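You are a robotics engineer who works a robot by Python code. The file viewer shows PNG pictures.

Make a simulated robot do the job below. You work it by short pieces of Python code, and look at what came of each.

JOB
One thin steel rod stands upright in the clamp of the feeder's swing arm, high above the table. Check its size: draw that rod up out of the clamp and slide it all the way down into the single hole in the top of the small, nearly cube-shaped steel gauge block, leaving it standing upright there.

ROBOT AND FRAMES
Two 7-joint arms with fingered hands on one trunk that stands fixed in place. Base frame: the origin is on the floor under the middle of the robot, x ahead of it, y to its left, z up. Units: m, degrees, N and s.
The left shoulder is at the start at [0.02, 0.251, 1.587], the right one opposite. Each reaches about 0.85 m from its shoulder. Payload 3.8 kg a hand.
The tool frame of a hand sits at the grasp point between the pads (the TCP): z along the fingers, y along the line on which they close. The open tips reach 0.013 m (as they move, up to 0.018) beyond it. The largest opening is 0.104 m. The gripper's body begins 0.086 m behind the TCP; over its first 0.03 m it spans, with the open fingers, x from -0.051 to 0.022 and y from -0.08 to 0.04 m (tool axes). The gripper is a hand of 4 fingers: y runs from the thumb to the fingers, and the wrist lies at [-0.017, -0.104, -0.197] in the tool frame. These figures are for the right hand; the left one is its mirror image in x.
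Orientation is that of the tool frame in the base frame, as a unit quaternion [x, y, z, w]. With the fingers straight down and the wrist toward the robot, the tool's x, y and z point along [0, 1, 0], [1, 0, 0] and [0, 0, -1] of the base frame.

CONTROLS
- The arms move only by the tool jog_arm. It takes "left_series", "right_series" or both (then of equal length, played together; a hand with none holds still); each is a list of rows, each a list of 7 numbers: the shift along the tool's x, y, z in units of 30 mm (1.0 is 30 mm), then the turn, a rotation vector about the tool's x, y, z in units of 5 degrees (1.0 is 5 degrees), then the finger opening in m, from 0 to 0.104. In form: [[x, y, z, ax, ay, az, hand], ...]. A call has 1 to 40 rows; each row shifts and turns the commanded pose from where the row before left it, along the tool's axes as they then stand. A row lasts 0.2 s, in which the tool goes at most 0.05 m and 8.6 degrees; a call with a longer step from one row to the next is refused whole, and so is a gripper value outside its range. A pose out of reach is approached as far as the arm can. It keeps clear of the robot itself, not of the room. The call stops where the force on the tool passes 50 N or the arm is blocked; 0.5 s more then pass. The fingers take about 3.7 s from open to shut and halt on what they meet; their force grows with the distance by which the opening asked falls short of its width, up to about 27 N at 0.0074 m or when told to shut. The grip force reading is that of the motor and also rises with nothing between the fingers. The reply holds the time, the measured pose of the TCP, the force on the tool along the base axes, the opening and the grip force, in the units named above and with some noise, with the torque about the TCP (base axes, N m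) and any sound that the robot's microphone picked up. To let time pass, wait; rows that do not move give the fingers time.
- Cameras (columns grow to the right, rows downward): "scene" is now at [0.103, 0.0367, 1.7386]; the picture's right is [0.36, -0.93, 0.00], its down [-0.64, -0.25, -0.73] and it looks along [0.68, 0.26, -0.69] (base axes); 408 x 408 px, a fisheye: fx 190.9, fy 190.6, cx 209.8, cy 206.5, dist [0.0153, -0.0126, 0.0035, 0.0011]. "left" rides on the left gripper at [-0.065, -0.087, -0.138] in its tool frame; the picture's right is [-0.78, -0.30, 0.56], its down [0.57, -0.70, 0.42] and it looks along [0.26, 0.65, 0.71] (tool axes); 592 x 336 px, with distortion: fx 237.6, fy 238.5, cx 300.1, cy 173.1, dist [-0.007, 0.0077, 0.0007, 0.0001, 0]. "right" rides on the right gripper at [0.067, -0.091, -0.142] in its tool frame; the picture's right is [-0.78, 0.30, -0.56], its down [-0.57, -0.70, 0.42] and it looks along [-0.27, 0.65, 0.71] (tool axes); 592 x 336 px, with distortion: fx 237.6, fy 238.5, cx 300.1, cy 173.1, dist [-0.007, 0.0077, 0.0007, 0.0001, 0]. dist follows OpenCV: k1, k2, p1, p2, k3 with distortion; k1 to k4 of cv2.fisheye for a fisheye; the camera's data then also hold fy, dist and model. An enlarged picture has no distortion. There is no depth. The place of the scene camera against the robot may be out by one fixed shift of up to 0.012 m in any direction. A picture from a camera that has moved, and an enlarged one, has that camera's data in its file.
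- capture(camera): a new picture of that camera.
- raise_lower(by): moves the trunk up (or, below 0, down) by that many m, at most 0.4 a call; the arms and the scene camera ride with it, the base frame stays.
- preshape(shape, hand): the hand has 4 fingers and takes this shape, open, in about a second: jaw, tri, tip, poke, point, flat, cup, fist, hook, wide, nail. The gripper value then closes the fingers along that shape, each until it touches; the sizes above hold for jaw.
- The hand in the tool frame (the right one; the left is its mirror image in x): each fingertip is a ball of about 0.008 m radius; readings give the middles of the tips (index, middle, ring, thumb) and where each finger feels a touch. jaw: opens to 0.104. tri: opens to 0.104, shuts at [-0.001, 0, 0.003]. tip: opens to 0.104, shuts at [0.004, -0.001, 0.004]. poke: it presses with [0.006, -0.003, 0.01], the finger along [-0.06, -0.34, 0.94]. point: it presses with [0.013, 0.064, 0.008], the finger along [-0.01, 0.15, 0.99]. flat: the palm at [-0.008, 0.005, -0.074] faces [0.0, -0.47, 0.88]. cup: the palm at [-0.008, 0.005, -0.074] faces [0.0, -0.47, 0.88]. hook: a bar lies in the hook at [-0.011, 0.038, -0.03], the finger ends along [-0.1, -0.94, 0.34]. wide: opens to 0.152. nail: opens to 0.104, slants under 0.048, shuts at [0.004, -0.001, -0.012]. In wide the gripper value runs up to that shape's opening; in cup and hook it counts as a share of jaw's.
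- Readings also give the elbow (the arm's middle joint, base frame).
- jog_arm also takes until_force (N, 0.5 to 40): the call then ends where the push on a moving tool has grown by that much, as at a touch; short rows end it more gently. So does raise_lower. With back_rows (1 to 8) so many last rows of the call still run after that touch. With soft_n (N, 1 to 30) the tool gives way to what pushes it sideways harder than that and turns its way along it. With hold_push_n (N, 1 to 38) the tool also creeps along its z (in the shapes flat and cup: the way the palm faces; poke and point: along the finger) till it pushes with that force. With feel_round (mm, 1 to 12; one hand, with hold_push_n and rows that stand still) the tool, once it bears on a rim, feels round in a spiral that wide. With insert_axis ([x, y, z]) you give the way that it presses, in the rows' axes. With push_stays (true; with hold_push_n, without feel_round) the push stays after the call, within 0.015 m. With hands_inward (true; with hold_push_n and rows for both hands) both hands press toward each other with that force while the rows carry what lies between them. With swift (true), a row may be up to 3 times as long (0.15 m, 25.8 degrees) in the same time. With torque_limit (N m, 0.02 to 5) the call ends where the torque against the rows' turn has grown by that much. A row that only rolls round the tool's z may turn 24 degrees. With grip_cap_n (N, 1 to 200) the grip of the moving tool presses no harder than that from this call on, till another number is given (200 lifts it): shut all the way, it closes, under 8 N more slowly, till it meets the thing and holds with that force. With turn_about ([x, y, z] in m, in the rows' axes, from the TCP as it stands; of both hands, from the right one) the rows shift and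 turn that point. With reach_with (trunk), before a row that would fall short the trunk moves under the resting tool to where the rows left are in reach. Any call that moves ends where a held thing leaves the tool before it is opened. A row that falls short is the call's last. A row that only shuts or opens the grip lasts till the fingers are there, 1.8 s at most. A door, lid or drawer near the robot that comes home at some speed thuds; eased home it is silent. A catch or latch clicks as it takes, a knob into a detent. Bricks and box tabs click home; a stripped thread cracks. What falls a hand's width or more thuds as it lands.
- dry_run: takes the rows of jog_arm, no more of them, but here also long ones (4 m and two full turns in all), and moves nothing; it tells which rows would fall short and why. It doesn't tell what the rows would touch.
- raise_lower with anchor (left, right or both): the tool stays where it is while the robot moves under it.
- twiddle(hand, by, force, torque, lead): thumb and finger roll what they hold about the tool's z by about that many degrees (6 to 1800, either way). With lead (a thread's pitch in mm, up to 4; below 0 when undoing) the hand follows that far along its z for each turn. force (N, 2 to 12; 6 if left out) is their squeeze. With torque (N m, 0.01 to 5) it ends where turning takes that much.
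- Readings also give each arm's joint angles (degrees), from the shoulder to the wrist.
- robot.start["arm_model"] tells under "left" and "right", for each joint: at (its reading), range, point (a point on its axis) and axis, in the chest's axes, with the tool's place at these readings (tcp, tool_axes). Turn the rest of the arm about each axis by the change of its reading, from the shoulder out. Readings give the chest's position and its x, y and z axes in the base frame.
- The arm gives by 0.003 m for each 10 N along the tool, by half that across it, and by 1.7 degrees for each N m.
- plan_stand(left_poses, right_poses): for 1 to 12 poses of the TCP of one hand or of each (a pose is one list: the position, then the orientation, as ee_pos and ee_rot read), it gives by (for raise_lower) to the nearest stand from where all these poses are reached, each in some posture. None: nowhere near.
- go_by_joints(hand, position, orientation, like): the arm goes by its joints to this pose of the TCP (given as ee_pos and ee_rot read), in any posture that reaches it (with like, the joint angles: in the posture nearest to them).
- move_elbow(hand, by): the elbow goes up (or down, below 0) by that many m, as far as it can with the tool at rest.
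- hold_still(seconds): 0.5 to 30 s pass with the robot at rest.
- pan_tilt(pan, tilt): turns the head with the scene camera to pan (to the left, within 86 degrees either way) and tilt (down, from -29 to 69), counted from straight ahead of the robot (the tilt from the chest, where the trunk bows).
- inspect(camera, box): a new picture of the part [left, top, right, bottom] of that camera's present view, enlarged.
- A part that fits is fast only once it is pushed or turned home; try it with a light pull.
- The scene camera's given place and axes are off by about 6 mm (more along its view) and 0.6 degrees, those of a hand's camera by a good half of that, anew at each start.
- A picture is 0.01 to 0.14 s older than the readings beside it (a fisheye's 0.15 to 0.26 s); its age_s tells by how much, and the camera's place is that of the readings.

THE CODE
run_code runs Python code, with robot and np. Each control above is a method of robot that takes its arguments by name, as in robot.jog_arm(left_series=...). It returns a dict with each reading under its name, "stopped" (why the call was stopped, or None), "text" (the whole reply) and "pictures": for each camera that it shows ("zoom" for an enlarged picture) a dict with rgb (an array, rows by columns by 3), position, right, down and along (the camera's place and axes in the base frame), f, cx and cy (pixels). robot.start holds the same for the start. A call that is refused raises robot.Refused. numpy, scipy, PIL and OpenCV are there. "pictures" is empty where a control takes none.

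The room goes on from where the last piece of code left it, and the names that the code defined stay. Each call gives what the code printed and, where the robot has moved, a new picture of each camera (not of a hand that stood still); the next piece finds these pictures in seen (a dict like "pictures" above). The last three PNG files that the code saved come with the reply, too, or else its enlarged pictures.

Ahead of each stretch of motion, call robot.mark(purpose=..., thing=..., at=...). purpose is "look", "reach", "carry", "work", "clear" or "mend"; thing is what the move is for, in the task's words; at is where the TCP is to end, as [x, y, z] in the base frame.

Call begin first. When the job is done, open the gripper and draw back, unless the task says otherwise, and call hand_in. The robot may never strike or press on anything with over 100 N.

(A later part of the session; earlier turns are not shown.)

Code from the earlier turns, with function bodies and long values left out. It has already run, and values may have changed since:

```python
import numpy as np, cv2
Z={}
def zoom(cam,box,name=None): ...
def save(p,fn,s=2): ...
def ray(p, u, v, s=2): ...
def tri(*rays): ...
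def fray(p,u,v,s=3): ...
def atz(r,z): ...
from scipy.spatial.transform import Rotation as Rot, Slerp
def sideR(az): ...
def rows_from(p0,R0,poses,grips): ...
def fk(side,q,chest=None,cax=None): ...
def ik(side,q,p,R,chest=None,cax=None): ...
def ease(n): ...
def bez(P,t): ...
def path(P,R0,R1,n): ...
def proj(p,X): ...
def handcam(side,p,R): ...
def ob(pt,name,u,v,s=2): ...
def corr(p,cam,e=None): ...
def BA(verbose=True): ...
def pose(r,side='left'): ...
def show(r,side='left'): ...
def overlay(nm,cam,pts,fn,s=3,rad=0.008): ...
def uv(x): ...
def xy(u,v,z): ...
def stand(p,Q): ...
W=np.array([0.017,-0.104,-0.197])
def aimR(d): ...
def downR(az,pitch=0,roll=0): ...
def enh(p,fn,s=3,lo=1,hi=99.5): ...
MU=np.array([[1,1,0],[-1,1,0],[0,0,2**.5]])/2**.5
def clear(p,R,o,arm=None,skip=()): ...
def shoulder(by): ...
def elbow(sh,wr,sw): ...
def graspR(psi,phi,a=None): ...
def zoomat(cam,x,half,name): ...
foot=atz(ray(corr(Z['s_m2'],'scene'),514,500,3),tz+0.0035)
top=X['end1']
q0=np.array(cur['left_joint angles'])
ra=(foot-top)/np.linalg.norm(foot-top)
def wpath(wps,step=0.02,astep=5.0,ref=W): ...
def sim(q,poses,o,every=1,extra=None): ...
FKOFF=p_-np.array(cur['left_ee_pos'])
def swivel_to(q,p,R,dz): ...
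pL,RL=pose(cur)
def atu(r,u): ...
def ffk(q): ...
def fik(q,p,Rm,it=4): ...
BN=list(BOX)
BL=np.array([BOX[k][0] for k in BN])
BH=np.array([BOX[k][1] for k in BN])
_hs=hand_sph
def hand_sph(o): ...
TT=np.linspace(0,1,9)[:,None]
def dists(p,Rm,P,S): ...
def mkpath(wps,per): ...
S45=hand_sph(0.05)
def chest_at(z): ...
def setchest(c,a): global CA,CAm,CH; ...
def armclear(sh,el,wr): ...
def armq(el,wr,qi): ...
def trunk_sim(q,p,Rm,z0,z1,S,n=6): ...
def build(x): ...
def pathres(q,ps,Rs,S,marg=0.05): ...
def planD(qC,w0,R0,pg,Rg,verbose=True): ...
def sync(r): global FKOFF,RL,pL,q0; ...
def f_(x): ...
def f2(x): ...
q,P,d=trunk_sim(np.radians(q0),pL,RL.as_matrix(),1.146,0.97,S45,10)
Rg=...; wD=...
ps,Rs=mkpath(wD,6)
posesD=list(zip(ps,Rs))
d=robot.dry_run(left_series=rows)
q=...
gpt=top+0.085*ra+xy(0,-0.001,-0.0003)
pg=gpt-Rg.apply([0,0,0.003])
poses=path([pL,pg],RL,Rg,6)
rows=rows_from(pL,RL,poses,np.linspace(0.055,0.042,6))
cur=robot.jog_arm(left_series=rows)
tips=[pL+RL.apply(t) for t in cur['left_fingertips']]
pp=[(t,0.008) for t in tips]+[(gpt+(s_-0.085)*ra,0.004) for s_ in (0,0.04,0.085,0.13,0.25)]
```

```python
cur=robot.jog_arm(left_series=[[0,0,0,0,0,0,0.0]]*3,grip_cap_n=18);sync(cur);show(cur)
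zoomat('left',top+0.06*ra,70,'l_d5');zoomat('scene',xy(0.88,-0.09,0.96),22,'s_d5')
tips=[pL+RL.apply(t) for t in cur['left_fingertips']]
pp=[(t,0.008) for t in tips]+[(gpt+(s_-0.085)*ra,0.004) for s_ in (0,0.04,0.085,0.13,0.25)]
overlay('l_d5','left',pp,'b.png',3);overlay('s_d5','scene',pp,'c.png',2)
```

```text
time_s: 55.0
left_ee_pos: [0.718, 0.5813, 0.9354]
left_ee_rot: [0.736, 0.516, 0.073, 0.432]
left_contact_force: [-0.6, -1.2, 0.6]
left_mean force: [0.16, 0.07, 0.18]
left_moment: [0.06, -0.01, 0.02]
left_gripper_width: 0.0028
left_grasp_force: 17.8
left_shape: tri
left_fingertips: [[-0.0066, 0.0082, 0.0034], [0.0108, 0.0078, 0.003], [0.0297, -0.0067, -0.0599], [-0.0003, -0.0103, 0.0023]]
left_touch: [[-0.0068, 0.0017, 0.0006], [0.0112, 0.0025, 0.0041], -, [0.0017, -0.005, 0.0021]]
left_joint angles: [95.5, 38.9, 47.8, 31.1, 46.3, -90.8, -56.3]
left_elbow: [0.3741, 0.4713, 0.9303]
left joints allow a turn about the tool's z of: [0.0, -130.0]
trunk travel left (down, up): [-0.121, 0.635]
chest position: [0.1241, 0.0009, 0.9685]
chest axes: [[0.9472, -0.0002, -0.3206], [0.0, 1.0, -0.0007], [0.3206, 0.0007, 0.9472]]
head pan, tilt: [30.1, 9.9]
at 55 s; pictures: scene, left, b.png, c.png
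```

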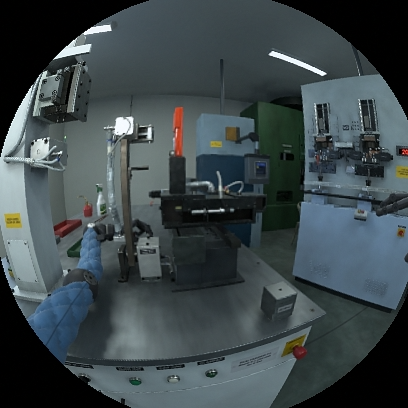

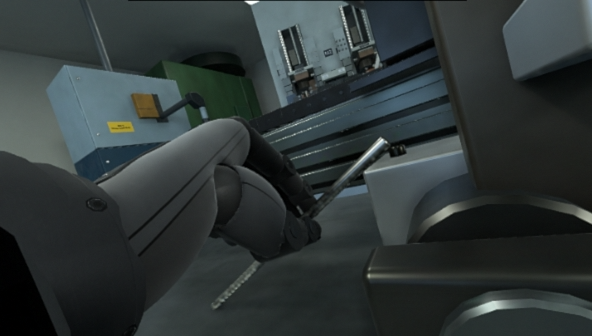

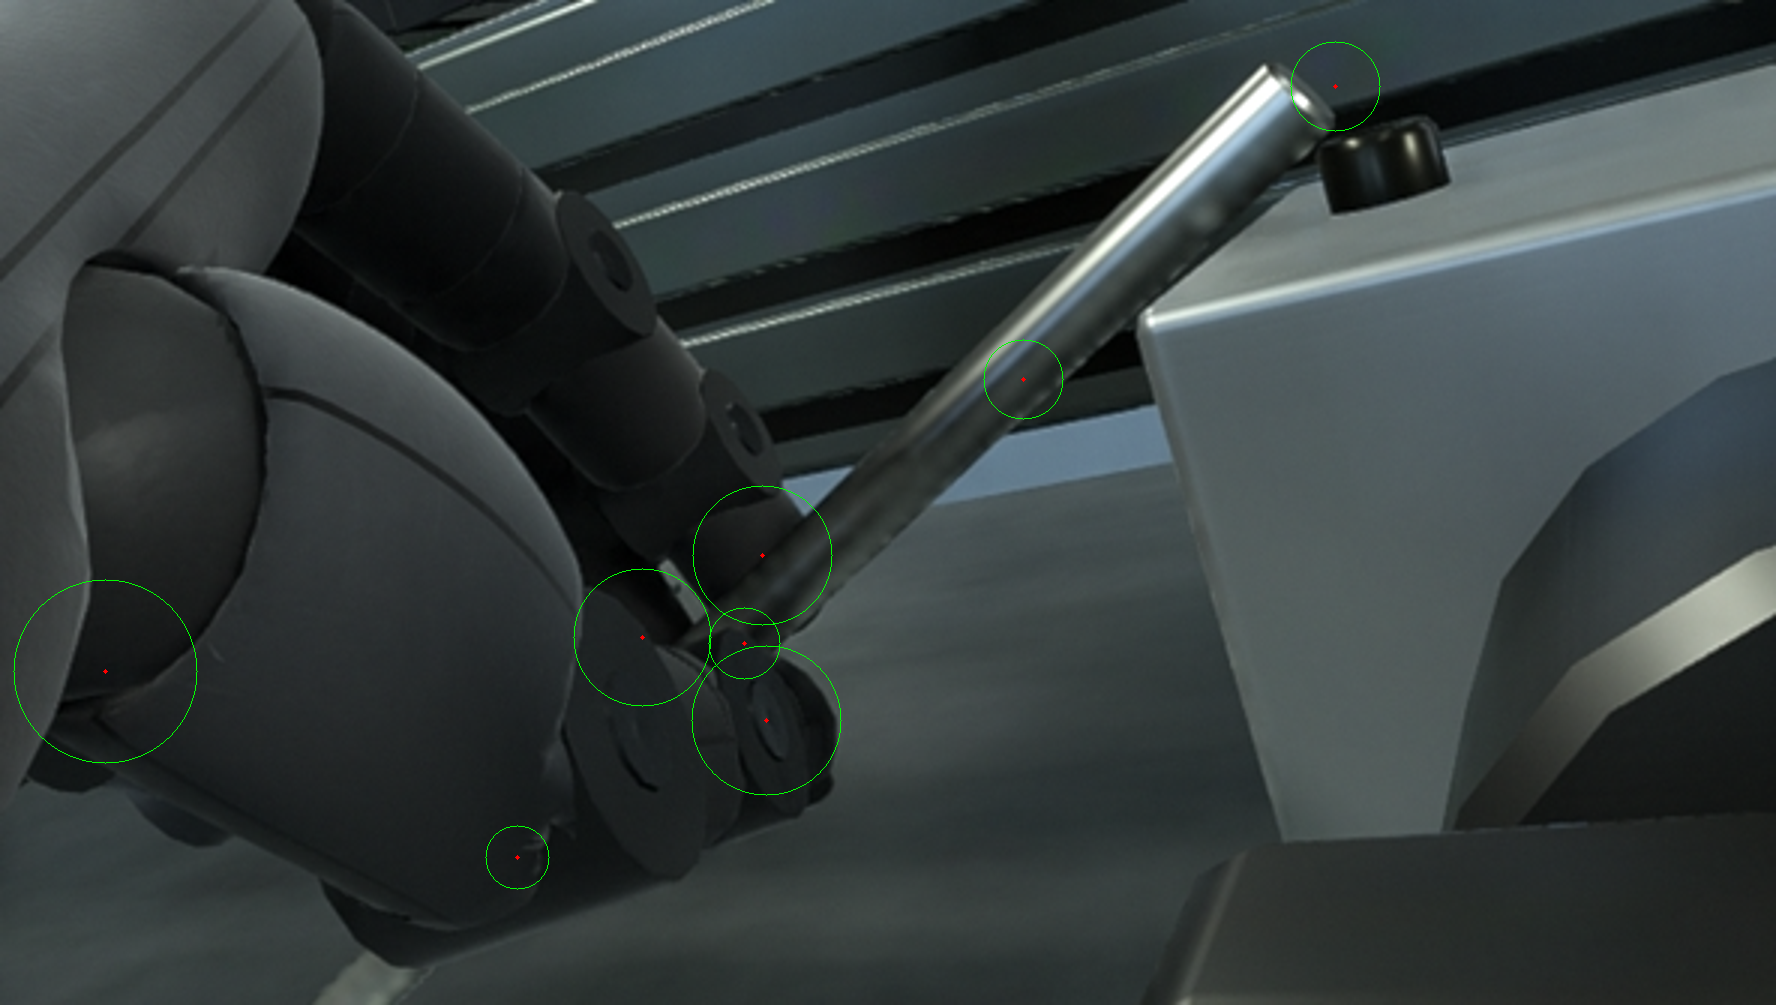

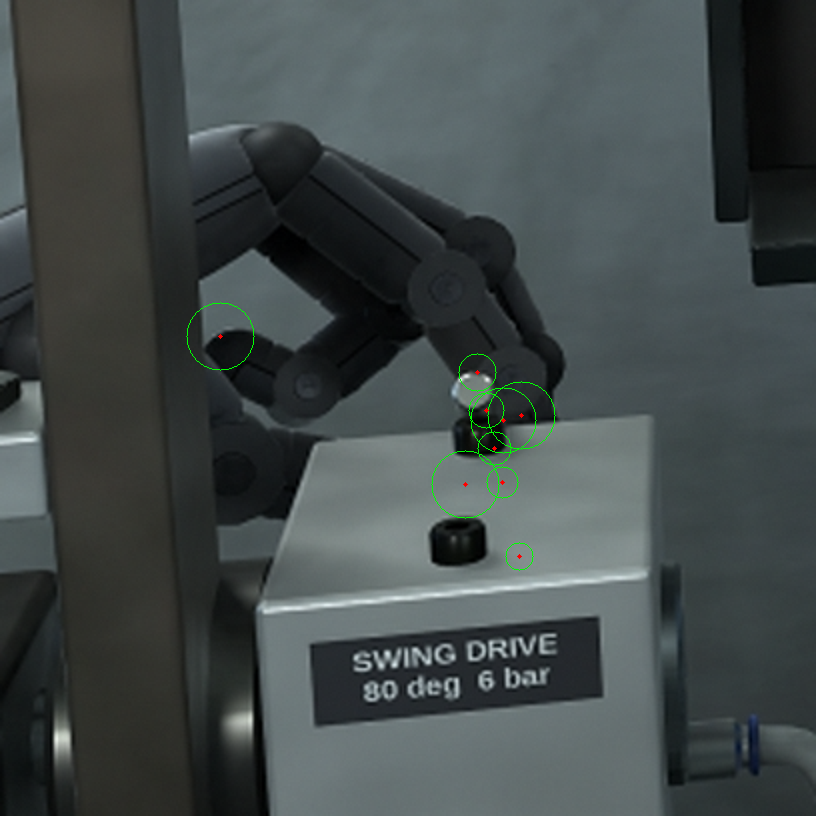

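```python
rod_o=np.array([0,-0.0015,0.002]);rod_d=np.array([0.965,0,0.262]);rod_d/=np.linalg.norm(rod_d);LUP,LDN=0.083,0.167
def hand_sph(o):
    S=_hs(o);S[17,3]=0.046
    if o<0.01: S=np.r_[S,np.c_[rod_o+np.linspace(-LUP,LDN,11)[:,None]*rod_d,np.full(11,0.004)]]
    return S
SR=hand_sph(0.004)
def vertR(az,roll=0):
    Q=sideR(az);d=Q.apply(rod_d);ax=np.cross(d,[0,0,-1]);Q=Rot.from_rotvec(ax/np.linalg.norm(ax)*np.arcsin(np.linalg.norm(ax)))*Q
    h=Q.apply(-W);h[2]=0;return Rot.from_rotvec(h/np.linalg.norm(h)*np.radians(roll))*Q
robot.mark(purpose='mend',thing='steel rod',at=[float(v) for v in xy(1.04,0.08,1.07)])
lift=path([pL,pL+xy(0.001,0.002,0.015),pL+xy(0.004,0.012,0.032)],RL,RL,7)
print(sim(q0,lift,0.004,2))
cur=robot.jog_arm(left_series=rows_from(pL,RL,lift,0.0));sync(cur);show(cur)
zoom('left',[150,120,470,330],'l_e1');zoomat('scene',pL,25,'s_e1')
tips=[pL+RL.apply(t) for t in cur['left_fingertips']]
pp=[(t,0.008) for t in tips]+[(pL+RL.apply(rod_o+s_*rod_d),0.004) for s_ in (-LUP,-0.04,0,0.08,0.12,LDN)]
overlay('l_e1','left',pp,'b.png',3);overlay('s_e1','scene',pp,'c.png',3)
```

```text
0 [ 0.919 -0.096  0.938] [ 96.  39.  48.  31.  46. -91. -56.] elb [0.601 0.066 0.928] wr [0.891 0.121 0.98 ] (0.001, 'h30', 'table') 0.0 
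2 [ 0.92  -0.094  0.948] [ 98.  40.  47.  30.  46. -91. -56.] elb [0.602 0.07  0.936] wr [0.892 0.124 0.989] (0.01, 'h30', 'table') 0.0 
4 [ 0.921 -0.089  0.959] [100.  41.  46.  27.  45. -90. -56.] elb [0.603 0.077 0.948] wr [0.893 0.129 1.   ] (0.02, 'h21', 'drive') 0.0 
6 [ 0.923 -0.085  0.967] [103.  43.  44.  23.  44. -89. -57.] elb [0.603 0.085 0.96 ] wr [0.894 0.133 1.008] (0.028, 'h21', 'drive') 0.0 
(array([102.99834302,  42.74038625,  44.37334894,  23.32684284,
        44.23775285, -89.48130298, -56.52892243]), (0.001, 'h30', 'table'))
time_s: 57.4
left_ee_pos: [0.7133, 0.5923, 0.9678]
left_ee_rot: [0.736, 0.516, 0.073, 0.432]
left_contact_force: [0.0, -0.8, -0.3]
left_moment: [0.01, 0.01, 0.02]
left_gripper_width: 0.0006
left_grasp_force: 18.5
left_shape: tri
left_fingertips: [[-0.0071, 0.0053, 0.0033], [0.0106, 0.0008, 0.0013], [0.0302, -0.0038, -0.0641], [0.0001, -0.0042, 0.0009]]
left_joint angles: [104.8, 43.9, 43.5, 19.6, 44.0, -88.3, -58.0]
left_elbow: [0.357, 0.4889, 0.9707]
left joints allow a turn about the tool's z of: [0.0, -130.0]
trunk travel left (down, up): [-0.12, 0.636]
chest position: [0.1241, 0.0009, 0.9685]
chest axes: [[0.9472, -0.0002, -0.3206], [0.0, 1.0, -0.0008], [0.3206, 0.0007, 0.9472]]
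head pan, tilt: [30.1, 9.9]
stopped in row 7 (left hand): the held thing left the tool; the commanded pose is now the measured one
l_e1 {'position': array([0.5473, 0.6247, 1.0133]), 'right': array([-0.2561, -0.9221, -0.2899]), 'down': array([ 0.0097,  0.2974, -0.9547]), 'along': array([ 0.9666, -0.2472, -0.0671]), 'f': 379.5, 'cx': 280.1, 'cy': 84.8, 'age_s': 0.035} (335, 592, 3)
at 58 s; pictures: scene, left, b.png, c.png
```

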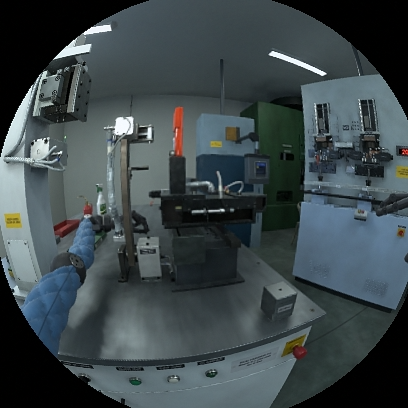

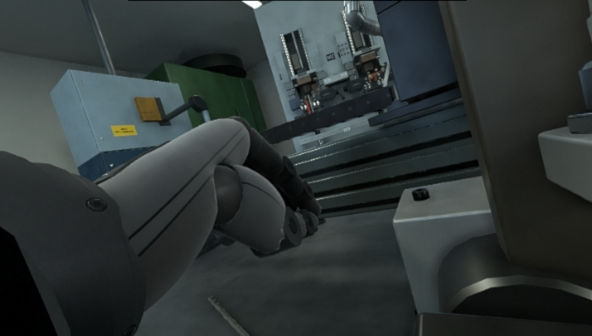

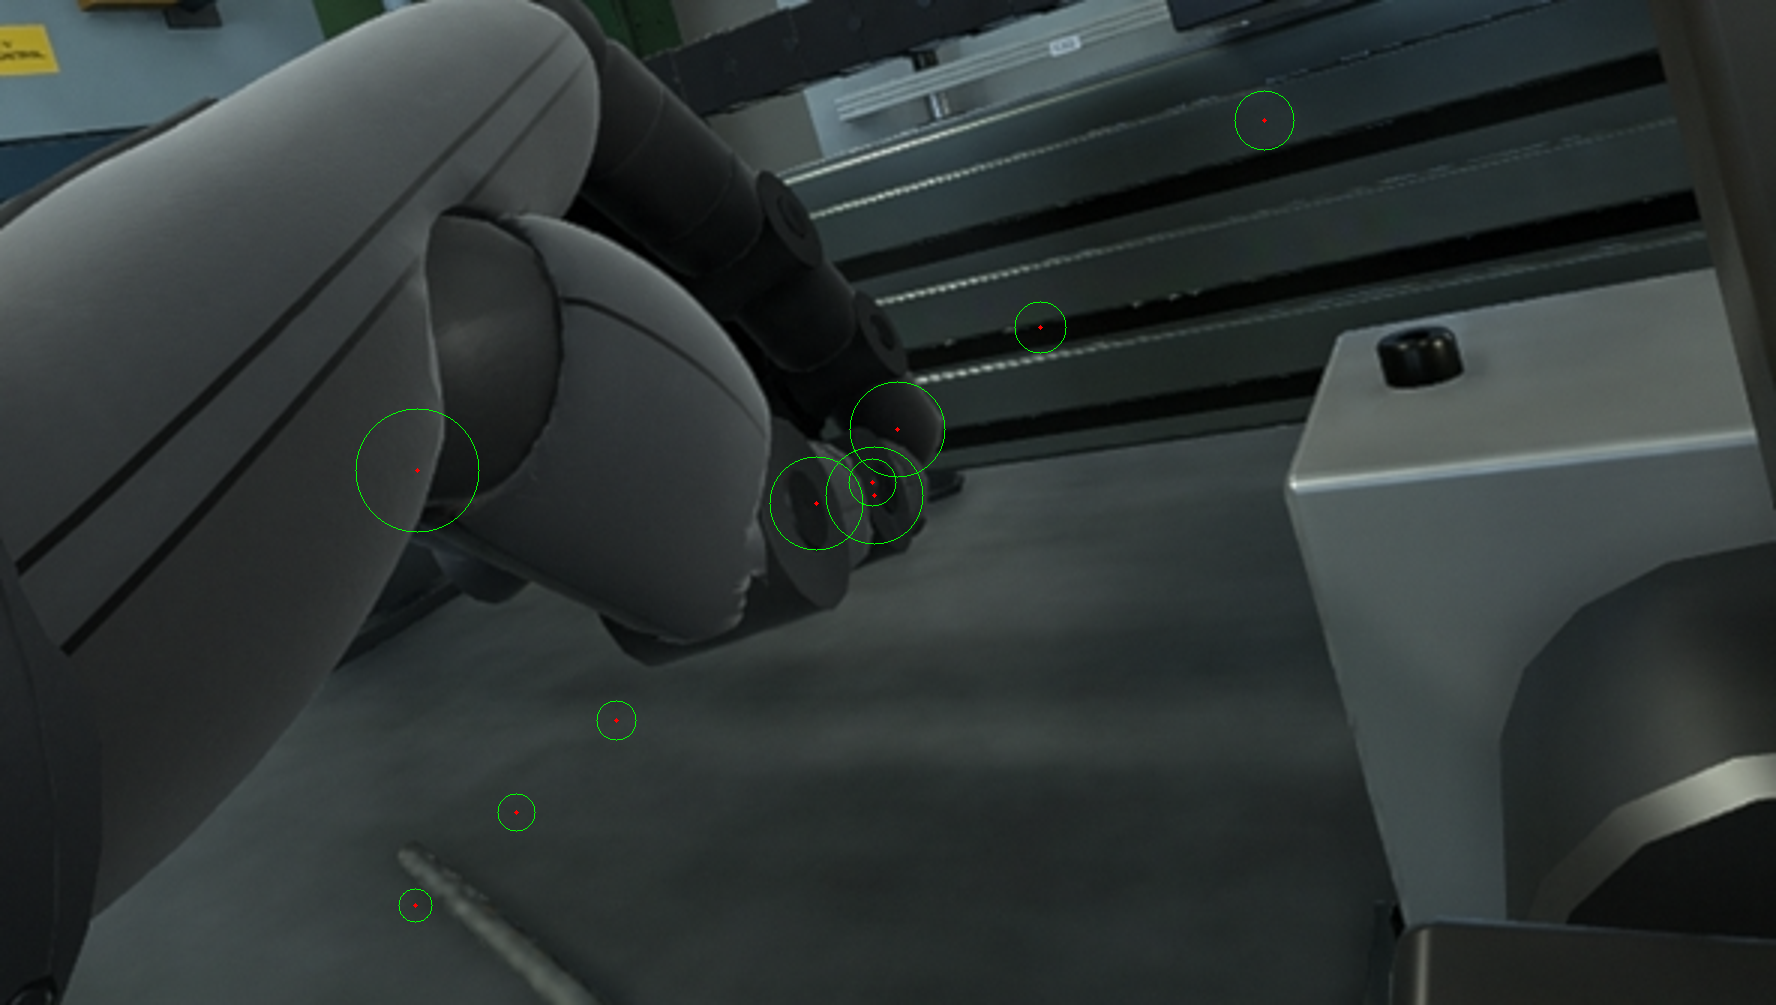

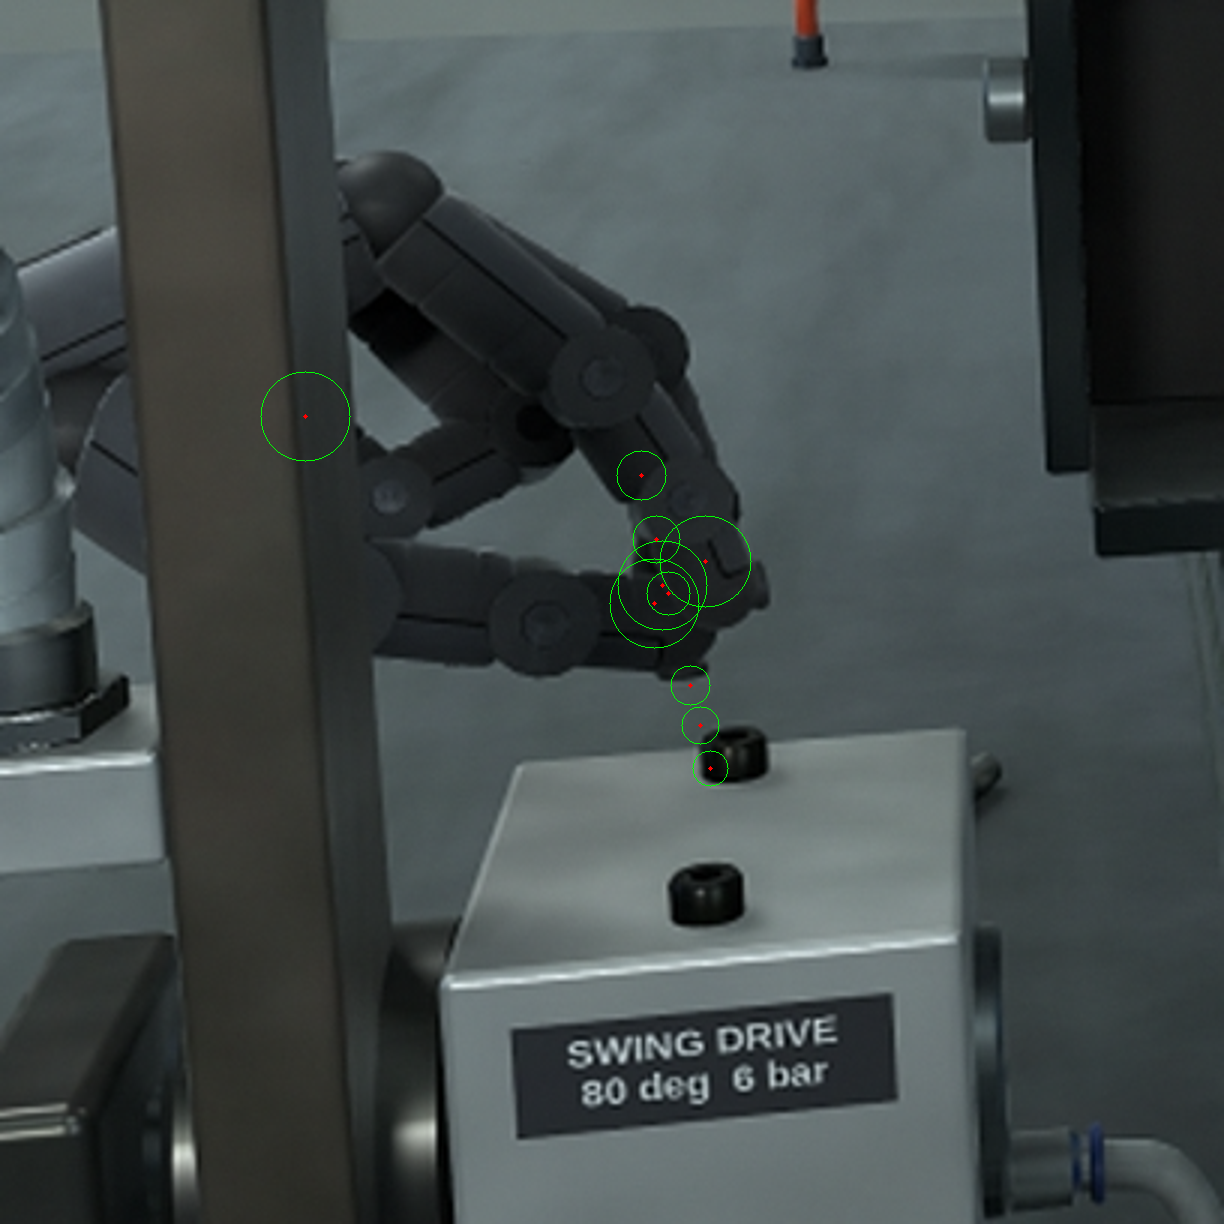

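```python
enh(zoom('left',[170,270,290,336],'l_e2'),'a.png',2)
enh(zoomat('scene',xy(0.95,-0.07,0.87),28,'s_e2'),'b.png',3)
c=robot.capture(camera='left');enh(c['pictures']['left'],'c.png',2)
```

```text
l_e2 {'position': array([0.5473, 0.6246, 1.0133]), 'right': array([-0.2564, -0.9221, -0.2896]), 'down': array([ 0.0093,  0.2972, -0.9547]), 'along': array([ 0.9665, -0.2475, -0.0676]), 'f': 1170.3, 'cx': 641.8, 'cy': -470.4, 'age_s': 0.034} (335, 592, 3)
at 58 s; pictures: a.png, b.png, c.png
```

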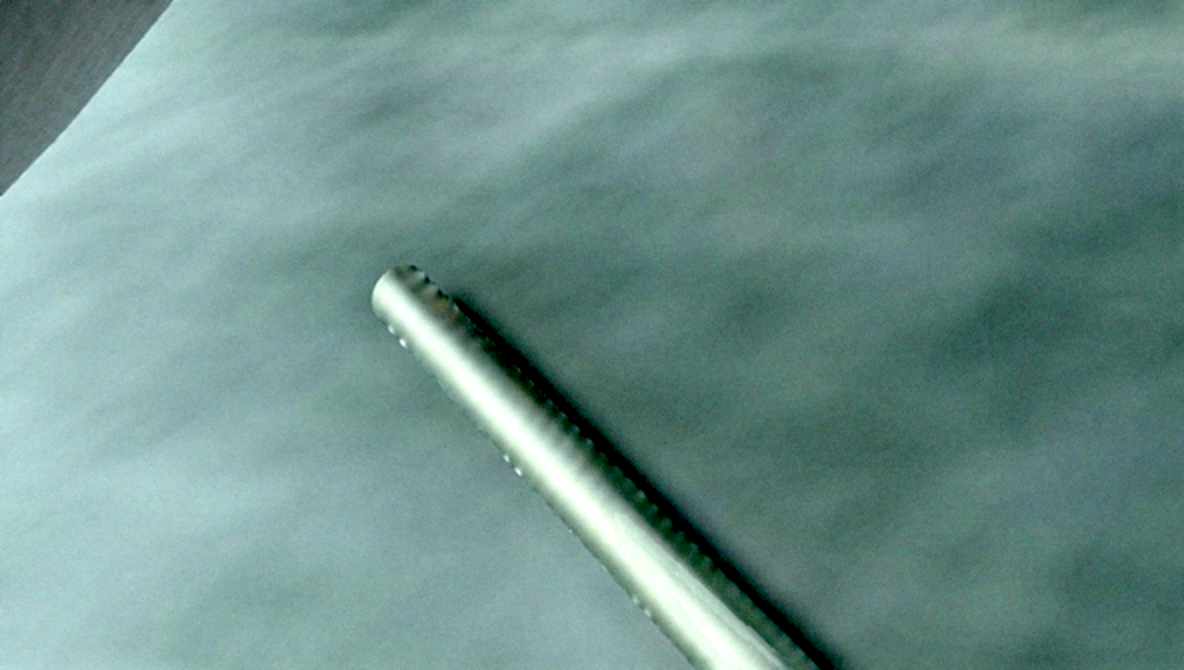

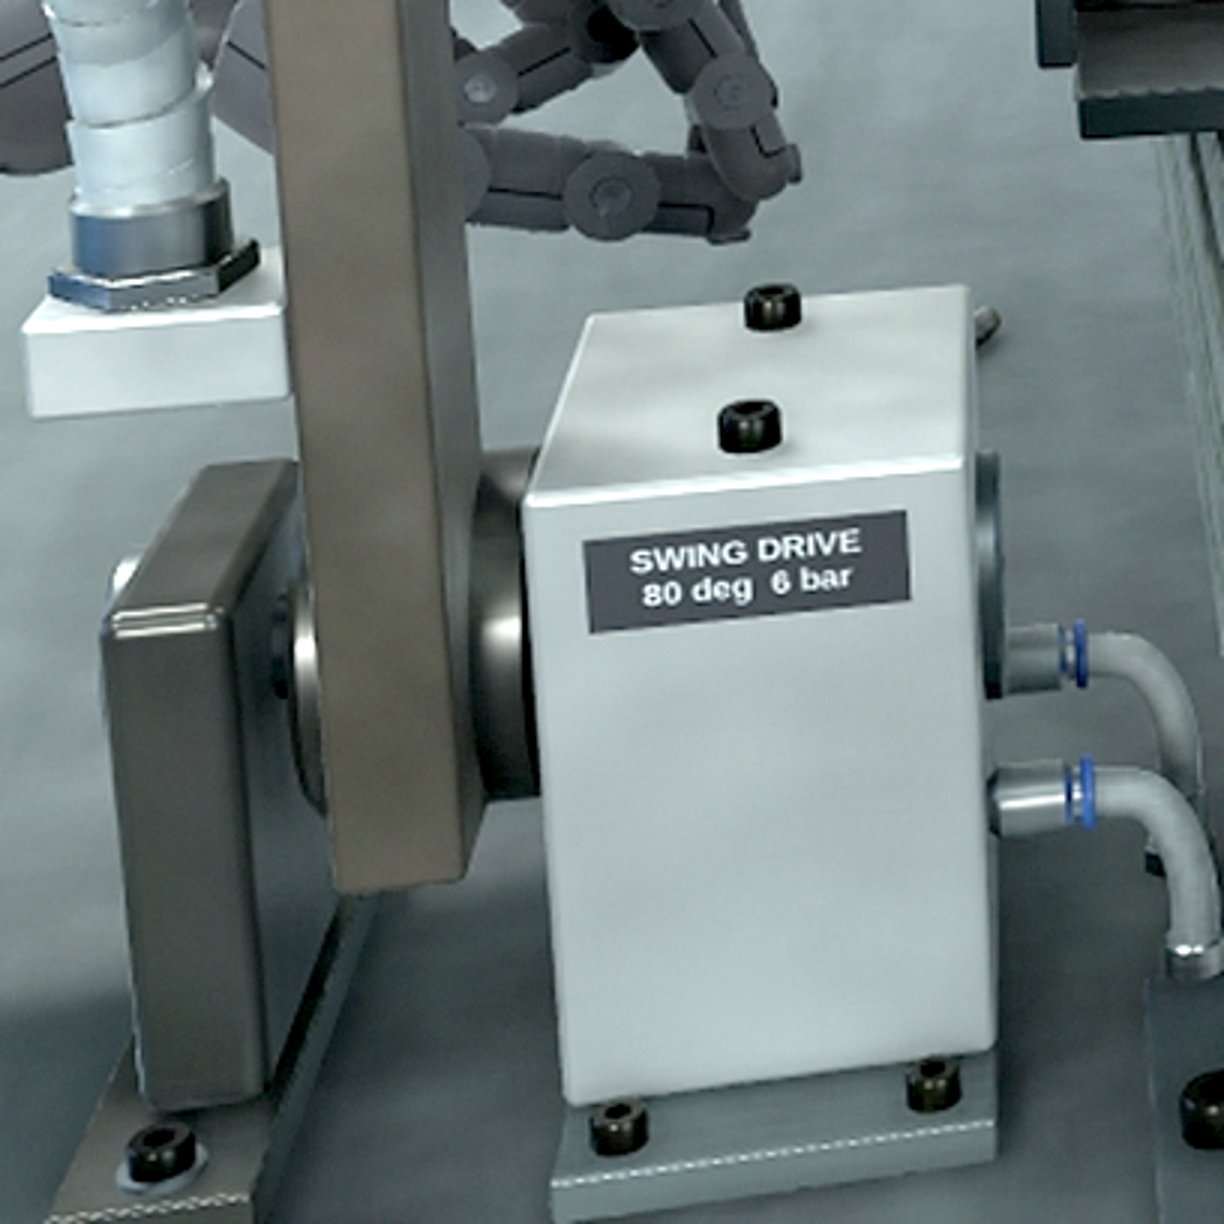

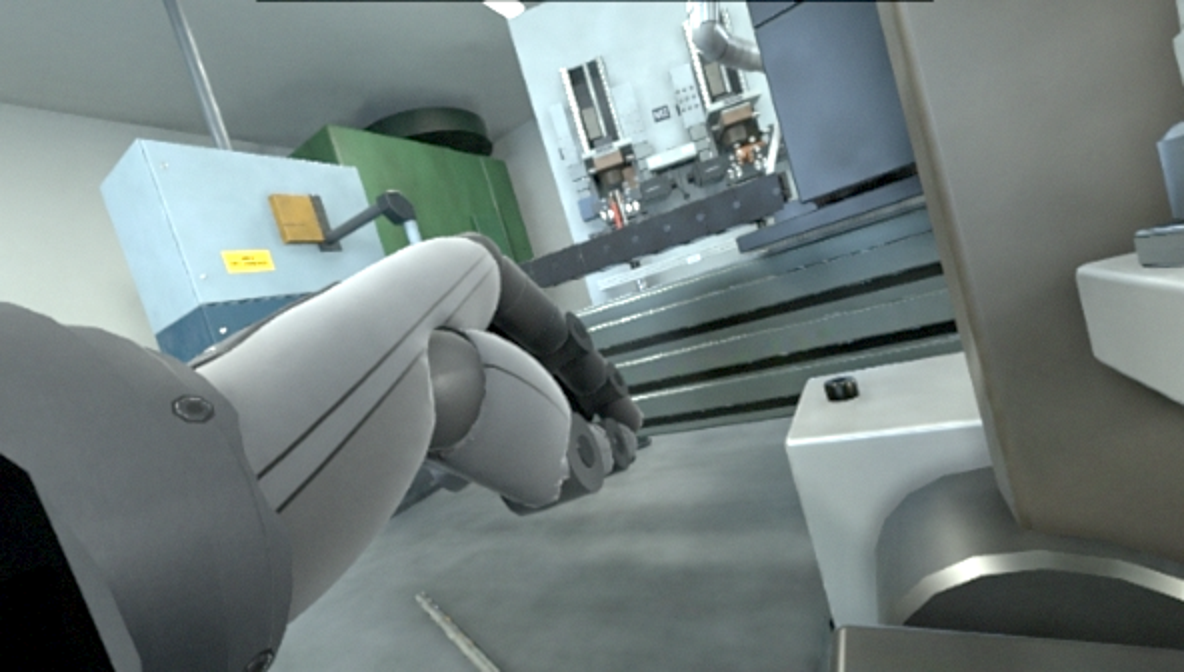

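```python
L_=corr(Z['l_e2'],'left');TZ=0.849
far=atz(ray(L_,400,291),TZ+0.004);m_=atz(ray(L_,745,665),TZ+0.004);ra=(far-m_)/np.linalg.norm(far-m_);near=far-0.25*ra
print(uv(far),uv(m_),uv(near),np.degrees(np.arctan2(ra[1],ra[0])),uv(atz(ray(corr(Z['s_e2'],'scene'),985-12,322-22,3),TZ+.004)))
def clear2(p,R,o,arm):
    S=_hs(o)[[1,2,3,6,7,8,9,11,12,13,14,15,16,17,18,19]];C_=p+R.apply(S[:,:3]);rad=S[:,3];nm=['h%d'%i for i in [1,2,3,6,7,8,9,11,12,13,14,15,16,17,18,19]]
    sh,el,wr=arm;C_=np.r_[C_,sh+TT*(el-sh),el+TT*(wr-el)];rad=np.r_[rad,np.linspace(.055,.046,9),np.linspace(.046,.038,9)];nm+=['up%d'%i for i in range(9)]+['fo%d'%i for i in range(9)]
    U=C_@MU.T;D=np.linalg.norm(np.maximum(0,np.maximum(BL[None]-U[:,None],U[:,None]-BH[None])),axis=2)-rad[:,None]
    D[[0,1,3,6,7,8],0]=9
    i,j=np.unravel_index(D.argmin(),D.shape);return round(float(D[i,j]),3),nm[i],BN[j]
for zc in (0.9685,0.93):
    setchest(*chest_at(zc));sh=ffk(np.zeros(7))[2][1];print('chest',zc,uv(sh))
    for s_ in (0.02,0.05,0.08,0.125):
        for psi in (90,80):
            out=[]
            for phi in (0,10,20,30,40):
                R=graspR(psi,phi);p=near+s_*ra+[0,0,0.003]-R.apply([0,0,0.003]);wr=p+R.apply(W);L=np.linalg.norm(wr-sh)
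                out.append('%d:L%.3f %.3f %s-%s'%(phi,L,*clear2(p,R,0.02,(sh,elbow(sh,wr,-60),wr))))
            print(s_,psi,out)
sync(cur)
```

```text
[ 1.152 -0.134  0.853] [ 1.033 -0.083  0.853] [ 0.922 -0.035  0.853] 21.768528124387412 [ 1.162 -0.13   0.853]
chest 0.9685 [0.279 0.076 0.961]
0.02 90 ['0:L0.725 0.010 fo3-hose', '10:L0.693 0.019 fo4-hose', '20:L0.660 0.025 h3-drive', '30:L0.629 0.015 h3-drive', '40:L0.600 0.007 h14-bear']
0.02 80 ['0:L0.735 0.030 fo1-hose', '10:L0.703 0.039 fo2-hose', '20:L0.671 0.030 h3-drive', '30:L0.639 0.021 h3-drive', '40:L0.610 0.012 h14-bear']
0.05 90 ['0:L0.753 0.002 fo3-hose', '10:L0.720 0.011 fo3-hose', '20:L0.688 0.021 fo2-hose', '30:L0.656 0.030 fo3-hose', '40:L0.627 0.029 h14-drive']
0.05 80 ['0:L0.762 0.022 fo2-brk', '10:L0.730 0.031 fo2-hose', '20:L0.698 0.039 fo2-hose', '30:L0.666 0.046 h13-table', '40:L0.637 0.037 h3-drive']
0.08 90 ['0:L0.781 -0.006 fo3-hose', '10:L0.748 0.003 fo3-hose', '20:L0.715 0.012 fo4-hose', '30:L0.684 0.021 fo2-hose', '40:L0.654 0.030 fo3-hose']
0.08 80 ['0:L0.790 0.015 fo2-brk', '10:L0.758 0.023 fo1-hose', '20:L0.725 0.032 fo2-hose', '30:L0.693 0.039 fo2-hose', '40:L0.664 0.038 h13-table']
0.125 90 ['0:L0.823 -0.015 fo2-hose', '10:L0.790 -0.007 fo3-hose', '20:L0.757 0.000 fo3-hose', '30:L0.725 0.009 fo3-hose', '40:L0.696 0.016 fo3-brk']
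0.125 80 ['0:L0.832 0.003 fo2-brk', '10:L0.799 0.012 fo2-brk', '20:L0.767 0.020 fo2-brk', '30:L0.735 0.027 fo3-brk', '40:L0.704 0.034 fo3-brk']
chest 0.93 [0.292 0.063 0.922]
0.02 90 ['0:L0.718 0.006 fo3-hose', '10:L0.686 0.015 fo2-hose', '20:L0.654 0.024 fo2-hose', '30:L0.622 0.015 h3-drive', '40:L0.593 -0.005 up8-table']
0.02 80 ['0:L0.727 0.025 fo1-hose', '10:L0.696 0.034 fo2-hose', '20:L0.664 0.030 h3-drive', '30:L0.632 0.021 h3-drive', '40:L0.602 -0.002 up8-table']
0.05 90 ['0:L0.745 -0.002 fo3-hose', '10:L0.713 0.007 fo2-hose', '20:L0.681 0.016 fo2-hose', '30:L0.649 0.025 fo2-hose', '40:L0.619 0.029 h14-drive']
0.05 80 ['0:L0.754 0.017 fo2-brk', '10:L0.723 0.026 fo1-hose', '20:L0.690 0.035 fo2-hose', '30:L0.659 0.044 fo2-hose', '40:L0.628 0.037 h3-drive']
0.08 90 ['0:L0.773 -0.009 fo2-brk', '10:L0.741 -0.001 fo3-hose', '20:L0.708 0.008 fo2-hose', '30:L0.676 0.017 fo2-hose', '40:L0.646 0.027 fo3-hose']
0.08 80 ['0:L0.782 0.009 fo2-brk', '10:L0.750 0.018 fo2-brk', '20:L0.717 0.028 fo2-hose', '30:L0.685 0.036 fo3-brk', '40:L0.655 0.038 h13-table']
0.125 90 ['0:L0.815 -0.020 fo2-brk', '10:L0.782 -0.012 fo2-brk', '20:L0.750 -0.004 fo3-hose', '30:L0.717 0.004 fo3-brk', '40:L0.687 0.012 fo3-brk']
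0.125 80 ['0:L0.823 -0.002 fo2-brk', '10:L0.791 0.007 fo2-brk', '20:L0.758 0.015 fo2-brk', '30:L0.726 0.023 fo2-brk', '40:L0.695 0.030 fo3-brk']
at 58 s; pictures: none, as the robot has not moved
```

```python
sh=ffk(np.radians(q0))[2][1];PN=np.array([-0.004,-0.001,-0.012])
for s_ in (0.018,0.025,0.032):
    for psi in (80,85,90,95):
        out=[]
        for phi in (35,40,45,50):
            R=graspR(psi,phi);p=near+s_*ra+[0,0,0.004]-R.apply(PN);wr=p+R.apply(W);L=np.linalg.norm(wr-sh)
            out.append('%d:L%.3f %.3f %s-%s'%(phi,L,*clear2(p,R,0.02,(sh,elbow(sh,wr,-80),wr))))
        print(s_,psi,out)
print(uv(wr))
Lc=corr(seen['left'],'left') if 'left' in seen else None
c=robot.capture(camera='left')['pictures']['left'];Lc=corr(c,'left')
def atv(r,v):
    o,d=r;o=MU@o;d=MU@d;return (o+d*(v-o[1])/d[1]).round(3)
print('bearing far top',atv(fray(Lc,838,628,2),-0.024),uv(atz(fray(Lc,838,628,2),0.946)),'arm far',atv(fray(Lc,960,330,2),-0.037),'brk far',atv(fray(Lc,1078,272,2),0.002))
print(atv(ray(corr(Z['l_d3'],'left'),1130,950,3),-0.005))
```

```text
0.018 80 ['35:L0.631 0.023 h3-drive', '40:L0.618 0.019 h3-drive', '45:L0.605 0.003 up8-table', '50:L0.593 -0.023 up8-table']
0.018 85 ['35:L0.626 0.021 h3-drive', '40:L0.613 0.017 h3-drive', '45:L0.600 -0.000 up8-table', '50:L0.588 -0.024 up8-table']
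0.018 90 ['35:L0.621 0.018 h14-drive', '40:L0.608 0.014 h14-drive', '45:L0.595 -0.003 up8-table', '50:L0.584 -0.026 up8-table']
0.018 95 ['35:L0.616 0.014 h14-drive', '40:L0.603 0.009 h14-drive', '45:L0.591 -0.006 up8-table', '50:L0.579 -0.027 up8-table']
0.025 80 ['35:L0.637 0.029 h3-drive', '40:L0.624 0.025 h3-drive', '45:L0.611 0.017 up8-table', '50:L0.599 -0.013 up8-table']
0.025 85 ['35:L0.633 0.027 h3-drive', '40:L0.619 0.023 h14-drive', '45:L0.606 0.012 up8-table', '50:L0.595 -0.015 up8-table']
0.025 90 ['35:L0.628 0.024 h14-drive', '40:L0.614 0.019 h14-drive', '45:L0.602 0.008 up8-table', '50:L0.590 -0.017 up8-table']
0.025 95 ['35:L0.623 0.020 h14-drive', '40:L0.610 0.015 h14-drive', '45:L0.597 0.004 up8-table', '50:L0.585 -0.019 up8-table']
0.032 80 ['35:L0.644 0.033 h13-table', '40:L0.630 0.030 h13-table', '45:L0.617 0.019 h18-table', '50:L0.605 -0.002 up8-table']
0.032 85 ['35:L0.639 0.033 h14-drive', '40:L0.625 0.028 h14-drive', '45:L0.613 0.024 h14-drive', '50:L0.601 -0.004 up8-table']
0.032 90 ['35:L0.634 0.029 h14-drive', '40:L0.621 0.024 h14-drive', '45:L0.608 0.019 h14-drive', '50:L0.596 -0.007 up8-table']
0.032 95 ['35:L0.629 0.026 fo3-hose', '40:L0.616 0.021 h14-drive', '45:L0.603 0.015 up8-table', '50:L0.592 -0.010 up8-table']
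[0.869 0.086 1.   ]
bearing far top [ 0.845 -0.024  0.941] [ 0.844 -0.018  0.946] arm far [ 0.813 -0.037  0.993] brk far [0.807 0.002 1.005]
[ 0.847 -0.005  0.942]
at 58 s; pictures: none, as the robot has not moved
```

```python
def hand_sph(o):
    S=_hs(o);S[17,3]=0.046;return S
Rg=graspR(87,42);pg=near+0.027*ra+[0,0,0.004]-Rg.apply(PN);ph=pg+xy(-0.003,0.003,0.05)
poses=path([pL,ph],RL,Rg,14);print(sim(q0,poses+[(pg,Rg)],0.02,2),clear(ph,Rg,0.104))
rows=rows_from(pL,RL,poses,np.linspace(0.02,0.09,14));d=robot.dry_run(left_series=rows);print(d['text'])
robot.mark(purpose='mend',thing='steel rod',at=[float(v) for v in pg])
if sim(q0,poses,0.06,0)[1][0]>0.012 and 'every row' in d['text']:
    cur=robot.jog_arm(left_series=rows);print(cur['stopped'])
    cur=robot.preshape(shape='nail',hand='left');sync(cur);show(cur)
    zoom('left',[150,120,470,330],'l_f1')
    tips=[pL+RL.apply(t) for t in cur['left_fingertips']]
    overlay('l_f1','left',[(t,0.008) for t in tips]+[(near+s_*ra,0.004) for s_ in (0,0.027,0.08,0.125,0.25)],'a.png',3)
```

```text
0 [ 0.924 -0.084  0.965] [112.  48.  40.   7.  41. -85. -65.] elb [0.599 0.112 0.994] wr [0.897 0.132 1.012] (0.041, 'h12', 'drive') 0.001 
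2 [ 0.928 -0.079  0.957] [ -66.  -23. -147.    2. -164. -115.  172.] elb [-0.027  0.184  0.958] wr [-0.298  0.303  0.916] (0.049, 'h12', 'drive') 1.366 
4 [ 0.933 -0.074  0.946] [ -66.  -23. -147.    2. -164. -115.  172.] elb [-0.027  0.184  0.958] wr [-0.298  0.303  0.916] (0.054, 'h13', 'bear') 1.393 
6 [ 0.938 -0.067  0.934] [ -66.  -23. -147.    2. -164. -115.  172.] elb [-0.027  0.184  0.958] wr [-0.298  0.303  0.916] (0.05, 'h2', 'drive') 1.426 
8 [ 0.944 -0.061  0.923] [ -66.  -23. -147.    2. -164. -115.  172.] elb [-0.027  0.184  0.958] wr [-0.298  0.303  0.916] (0.035, 'h3', 'drive') 1.461 
10 [ 0.948 -0.055  0.912] [ -66.  -23. -147.    2. -164. -115.  172.] elb [-0.027  0.184  0.958] wr [-0.298  0.303  0.916] (0.025, 'h3', 'drive') 1.494 
12 [ 0.952 -0.05   0.904] [ -66.  -23. -147.    2. -164. -115.  172.] elb [-0.027  0.184  0.958] wr [-0.298  0.303  0.916] (0.021, 'h3', 'drive') 1.522 
14 [ 0.956 -0.052  0.851] [ -66.  -23. -147.    2. -164. -115.  172.] elb [-0.027  0.184  0.958] wr [-0.298  0.303  0.916] (-0.011, 'h10', 'table') 1.541 
(array([ -66.,  -23., -147.,    2., -164., -115.,  172.]), (-0.011, 'h10', 'table')) (0.021, 'h3', 'drive')
left hand would fall short: row 2, 4, 5, 7 (row 2: the arm is stretched; short by 0.005 m and 4.0 degrees; another posture of the arm reaches the last pose; with reach_with the robot looks for a place from which the rows are in reach)
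left fingertips at the last pose, as now bent (base frame): [[0.707, 0.634, 0.894], [0.716, 0.643, 0.908], [0.686, 0.64, 0.968], [0.707, 0.644, 0.9]]
at 58 s; pictures: scene
```

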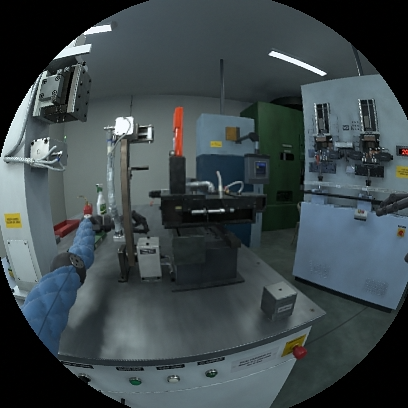

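```python
ph=pg+xy(-0.007,0.004,0.05)
w0=pL+RL.apply(W);w1=ph+Rg.apply(W);print(np.linalg.norm(w0-sh),np.linalg.norm(w1-sh),np.linalg.norm(pg+Rg.apply(W)-sh))
poses=[(w-R.apply(W),R) for w,R in path([w0,(w0+w1)/2+xy(-0.008,0,0.005),w1],RL,Rg,14)];print(sim(q0,poses+[(pg,Rg)],0.02,2),clear(ph,Rg,0.104))
rows=rows_from(pL,RL,poses,np.linspace(0.02,0.09,14));d=robot.dry_run(left_series=rows);print(d['text'])
if sim(q0,poses,0.06,0)[1][0]>0.012 and 'every row' in d['text']:
    cur=robot.jog_arm(left_series=rows);print(cur['stopped'])
    cur=robot.preshape(shape='nail',hand='left');sync(cur);show(cur)
    zoom('left',[150,120,470,330],'l_f1')
    tips=[pL+RL.apply(t) for t in cur['left_fingertips']]
    overlay('l_f1','left',[(t,0.008) for t in tips]+[(near+s_*ra,0.004) for s_ in (0,0.027,0.08,0.125,0.25)],'a.png',3)
```

```text
0.6207437757516671 0.6125383570096851 0.6138695553974578
0 [ 0.92  -0.086  0.964] [103.  43.  43.  23.  44. -90. -59.] elb [0.603 0.084 0.961] wr [0.894 0.131 1.011] (0.037, 'h12', 'drive') 0.0 
2 [ 0.915 -0.085  0.953] [102.  42.  41.  27.  44. -94. -66.] elb [0.603 0.077 0.955] wr [0.891 0.127 1.017] (0.034, 'h12', 'drive') 0.0 
4 [ 0.911 -0.082  0.939] [100.  41.  38.  30.  43. -97. -75.] elb [0.602 0.073 0.951] wr [0.888 0.122 1.025] (0.032, 'h13', 'bear') 0.0 
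6 [ 0.914 -0.076  0.925] [ 99.  41.  34.  32.  42. -99. -85.] elb [0.602 0.071 0.948] wr [0.886 0.117 1.033] (0.024, 'h2', 'drive') 0.0 
8 [ 0.922 -0.067  0.913] [ 99.  42.  30.  33.  41. -99. -97.] elb [0.602 0.072 0.949] wr [0.884 0.112 1.04 ] (0.011, 'h3', 'drive') 0.0 
10 [ 0.933 -0.058  0.905] [  99.   42.   26.   33.   40.  -98. -107.] elb [0.602 0.074 0.951] wr [0.884 0.108 1.046] (0.01, 'h3', 'drive') 0.0 
12 [ 0.945 -0.05   0.902] [ 100.   43.   23.   32.   38.  -97. -115.] elb [0.603 0.075 0.954] wr [0.884 0.104 1.051] (0.014, 'h3', 'drive') 0.0 
14 [ 0.956 -0.052  0.851] [  95.   43.   24.   30.   40.  -92. -122.] elb [0.601 0.076 0.932] wr [0.891 0.099 1.002] (-0.011, 'h10', 'table') 0.0 
(array([  94.61053635,   42.63681797,   23.82068552,   30.25831013,
         39.53378553,  -92.01265385, -121.98701888]), (-0.011, 'h10', 'table')) (0.017, 'h3', 'drive')
every row is in reach
left fingertips at the last pose, as now bent (base frame): [[0.704, 0.632, 0.894], [0.713, 0.641, 0.908], [0.683, 0.637, 0.968], [0.704, 0.642, 0.9]]
at 58 s; pictures: scene
```

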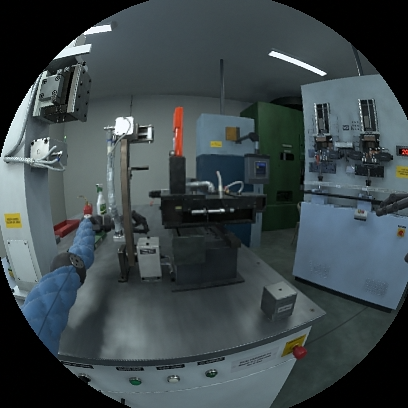

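```python
def outw(t): return Rot.from_euler('z',9*np.sin(np.pi*t**1.5),degrees=True)
pw=path([w0,(w0+w1)/2+xy(-0.004,0,0.01),w1],RL,Rg,15)
poses=[(w-(outw(t)*R).apply(W),outw(t)*R) for (w,R),t in zip(pw,np.clip(ease(15),0,1))];q,w=sim(q0,poses,0.06,2);print(w)
rows=rows_from(pL,RL,poses,np.linspace(0.02,0.09,15));d=robot.dry_run(left_series=rows);print(d['text'])
if w[0]>0.014 and 'every row' in d['text']:
    cur=robot.jog_arm(left_series=rows);print(cur['stopped'])
    cur=robot.preshape(shape='nail',hand='left');sync(cur);show(cur)
    zoom('left',[150,120,470,330],'l_f1')
    tips=[pL+RL.apply(t) for t in cur['left_fingertips']]
    overlay('l_f1','left',[(t,0.008) for t in tips]+[(near+s_*ra,0.004) for s_ in (0,0.027,0.08,0.125,0.25)],'a.png',3)
```

```text
0 [ 0.922 -0.086  0.965] [104.  43.  43.  23.  44. -90. -59.] elb [0.603 0.085 0.963] wr [0.894 0.131 1.011] (0.035, 'h11', 'drive') 0.0 
2 [ 0.922 -0.085  0.956] [103.  42.  41.  25.  43. -91. -65.] elb [0.603 0.08  0.96 ] wr [0.892 0.128 1.018] (0.037, 'h12', 'bear') 0.0 
4 [ 0.929 -0.081  0.944] [102.  42.  38.  28.  42. -91. -73.] elb [0.603 0.077 0.957] wr [0.89  0.123 1.026] (0.042, 'h18', 'brk') 0.0 
6 [ 0.94  -0.072  0.931] [101.  42.  34.  29.  40. -91. -81.] elb [0.603 0.075 0.956] wr [0.888 0.119 1.034] (0.044, 'h18', 'brk') 0.0 
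8 [ 0.949 -0.062  0.918] [101.  42.  30.  31.  38. -91. -91.] elb [0.603 0.074 0.955] wr [0.886 0.114 1.041] (0.039, 'h10', 'table') 0.0 
10 [ 0.952 -0.054  0.909] [ 100.   42.   27.   31.   37.  -92. -101.] elb [0.603 0.074 0.955] wr [0.885 0.109 1.046] (0.032, 'h3', 'drive') 0.0 
12 [ 0.951 -0.049  0.904] [ 100.   43.   24.   32.   37.  -94. -111.] elb [0.603 0.075 0.955] wr [0.885 0.105 1.05 ] (0.023, 'h3', 'drive') 0.0 
14 [ 0.949 -0.048  0.901] [ 100.   43.   22.   32.   38.  -96. -118.] elb [0.603 0.075 0.956] wr [0.884 0.103 1.052] (0.017, 'h3', 'drive') 0.0 
(0.017, 'h3', 'drive')
every row is in reach
left fingertips at the last pose, as now bent (base frame): [[0.703, 0.632, 0.894], [0.713, 0.641, 0.907], [0.683, 0.637, 0.968], [0.704, 0.642, 0.9]]
None
time_s: 62.7
left_ee_pos: [0.7047, 0.6384, 0.9008]
left_ee_rot: [0.915, 0.183, 0.357, -0.041]
left_contact_force: [1.2, -0.5, -0.3]
left_moment: [0.0, -0.03, -0.01]
left_gripper_width: 0.0968
left_grasp_force: 0.1
left_shape: nail
left_fingertips: [[-0.0123, 0.0578, 0.0031], [0.0109, -0.0039, -0.044], [0.0303, -0.0076, -0.0546], [0.0002, -0.0596, 0.0008]]
left_joint angles: [101.0, 43.3, 20.9, 30.4, 38.1, -95.7, -118.9]
left_elbow: [0.3671, 0.4784, 0.9594]
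trunk travel left (down, up): [-0.12, 0.636]
chest position: [0.1241, 0.0009, 0.9685]
chest axes: [[0.9472, -0.0002, -0.3205], [0.0, 1.0, -0.0007], [0.3205, 0.0007, 0.9472]]
head pan, tilt: [30.1, 9.9]
l_f1 {'position': array([0.5404, 0.6707, 0.9548]), 'right': array([-0.2824,  0.1511, -0.9473]), 'down': array([0.401 , 0.9157, 0.0265]), 'along': array([ 0.8715, -0.3723, -0.3191]), 'f': 379.5, 'cx': 280.1, 'cy': 84.8, 'age_s': 0.052} (335, 592, 3)
at 63 s; pictures: scene, left, a.png
```

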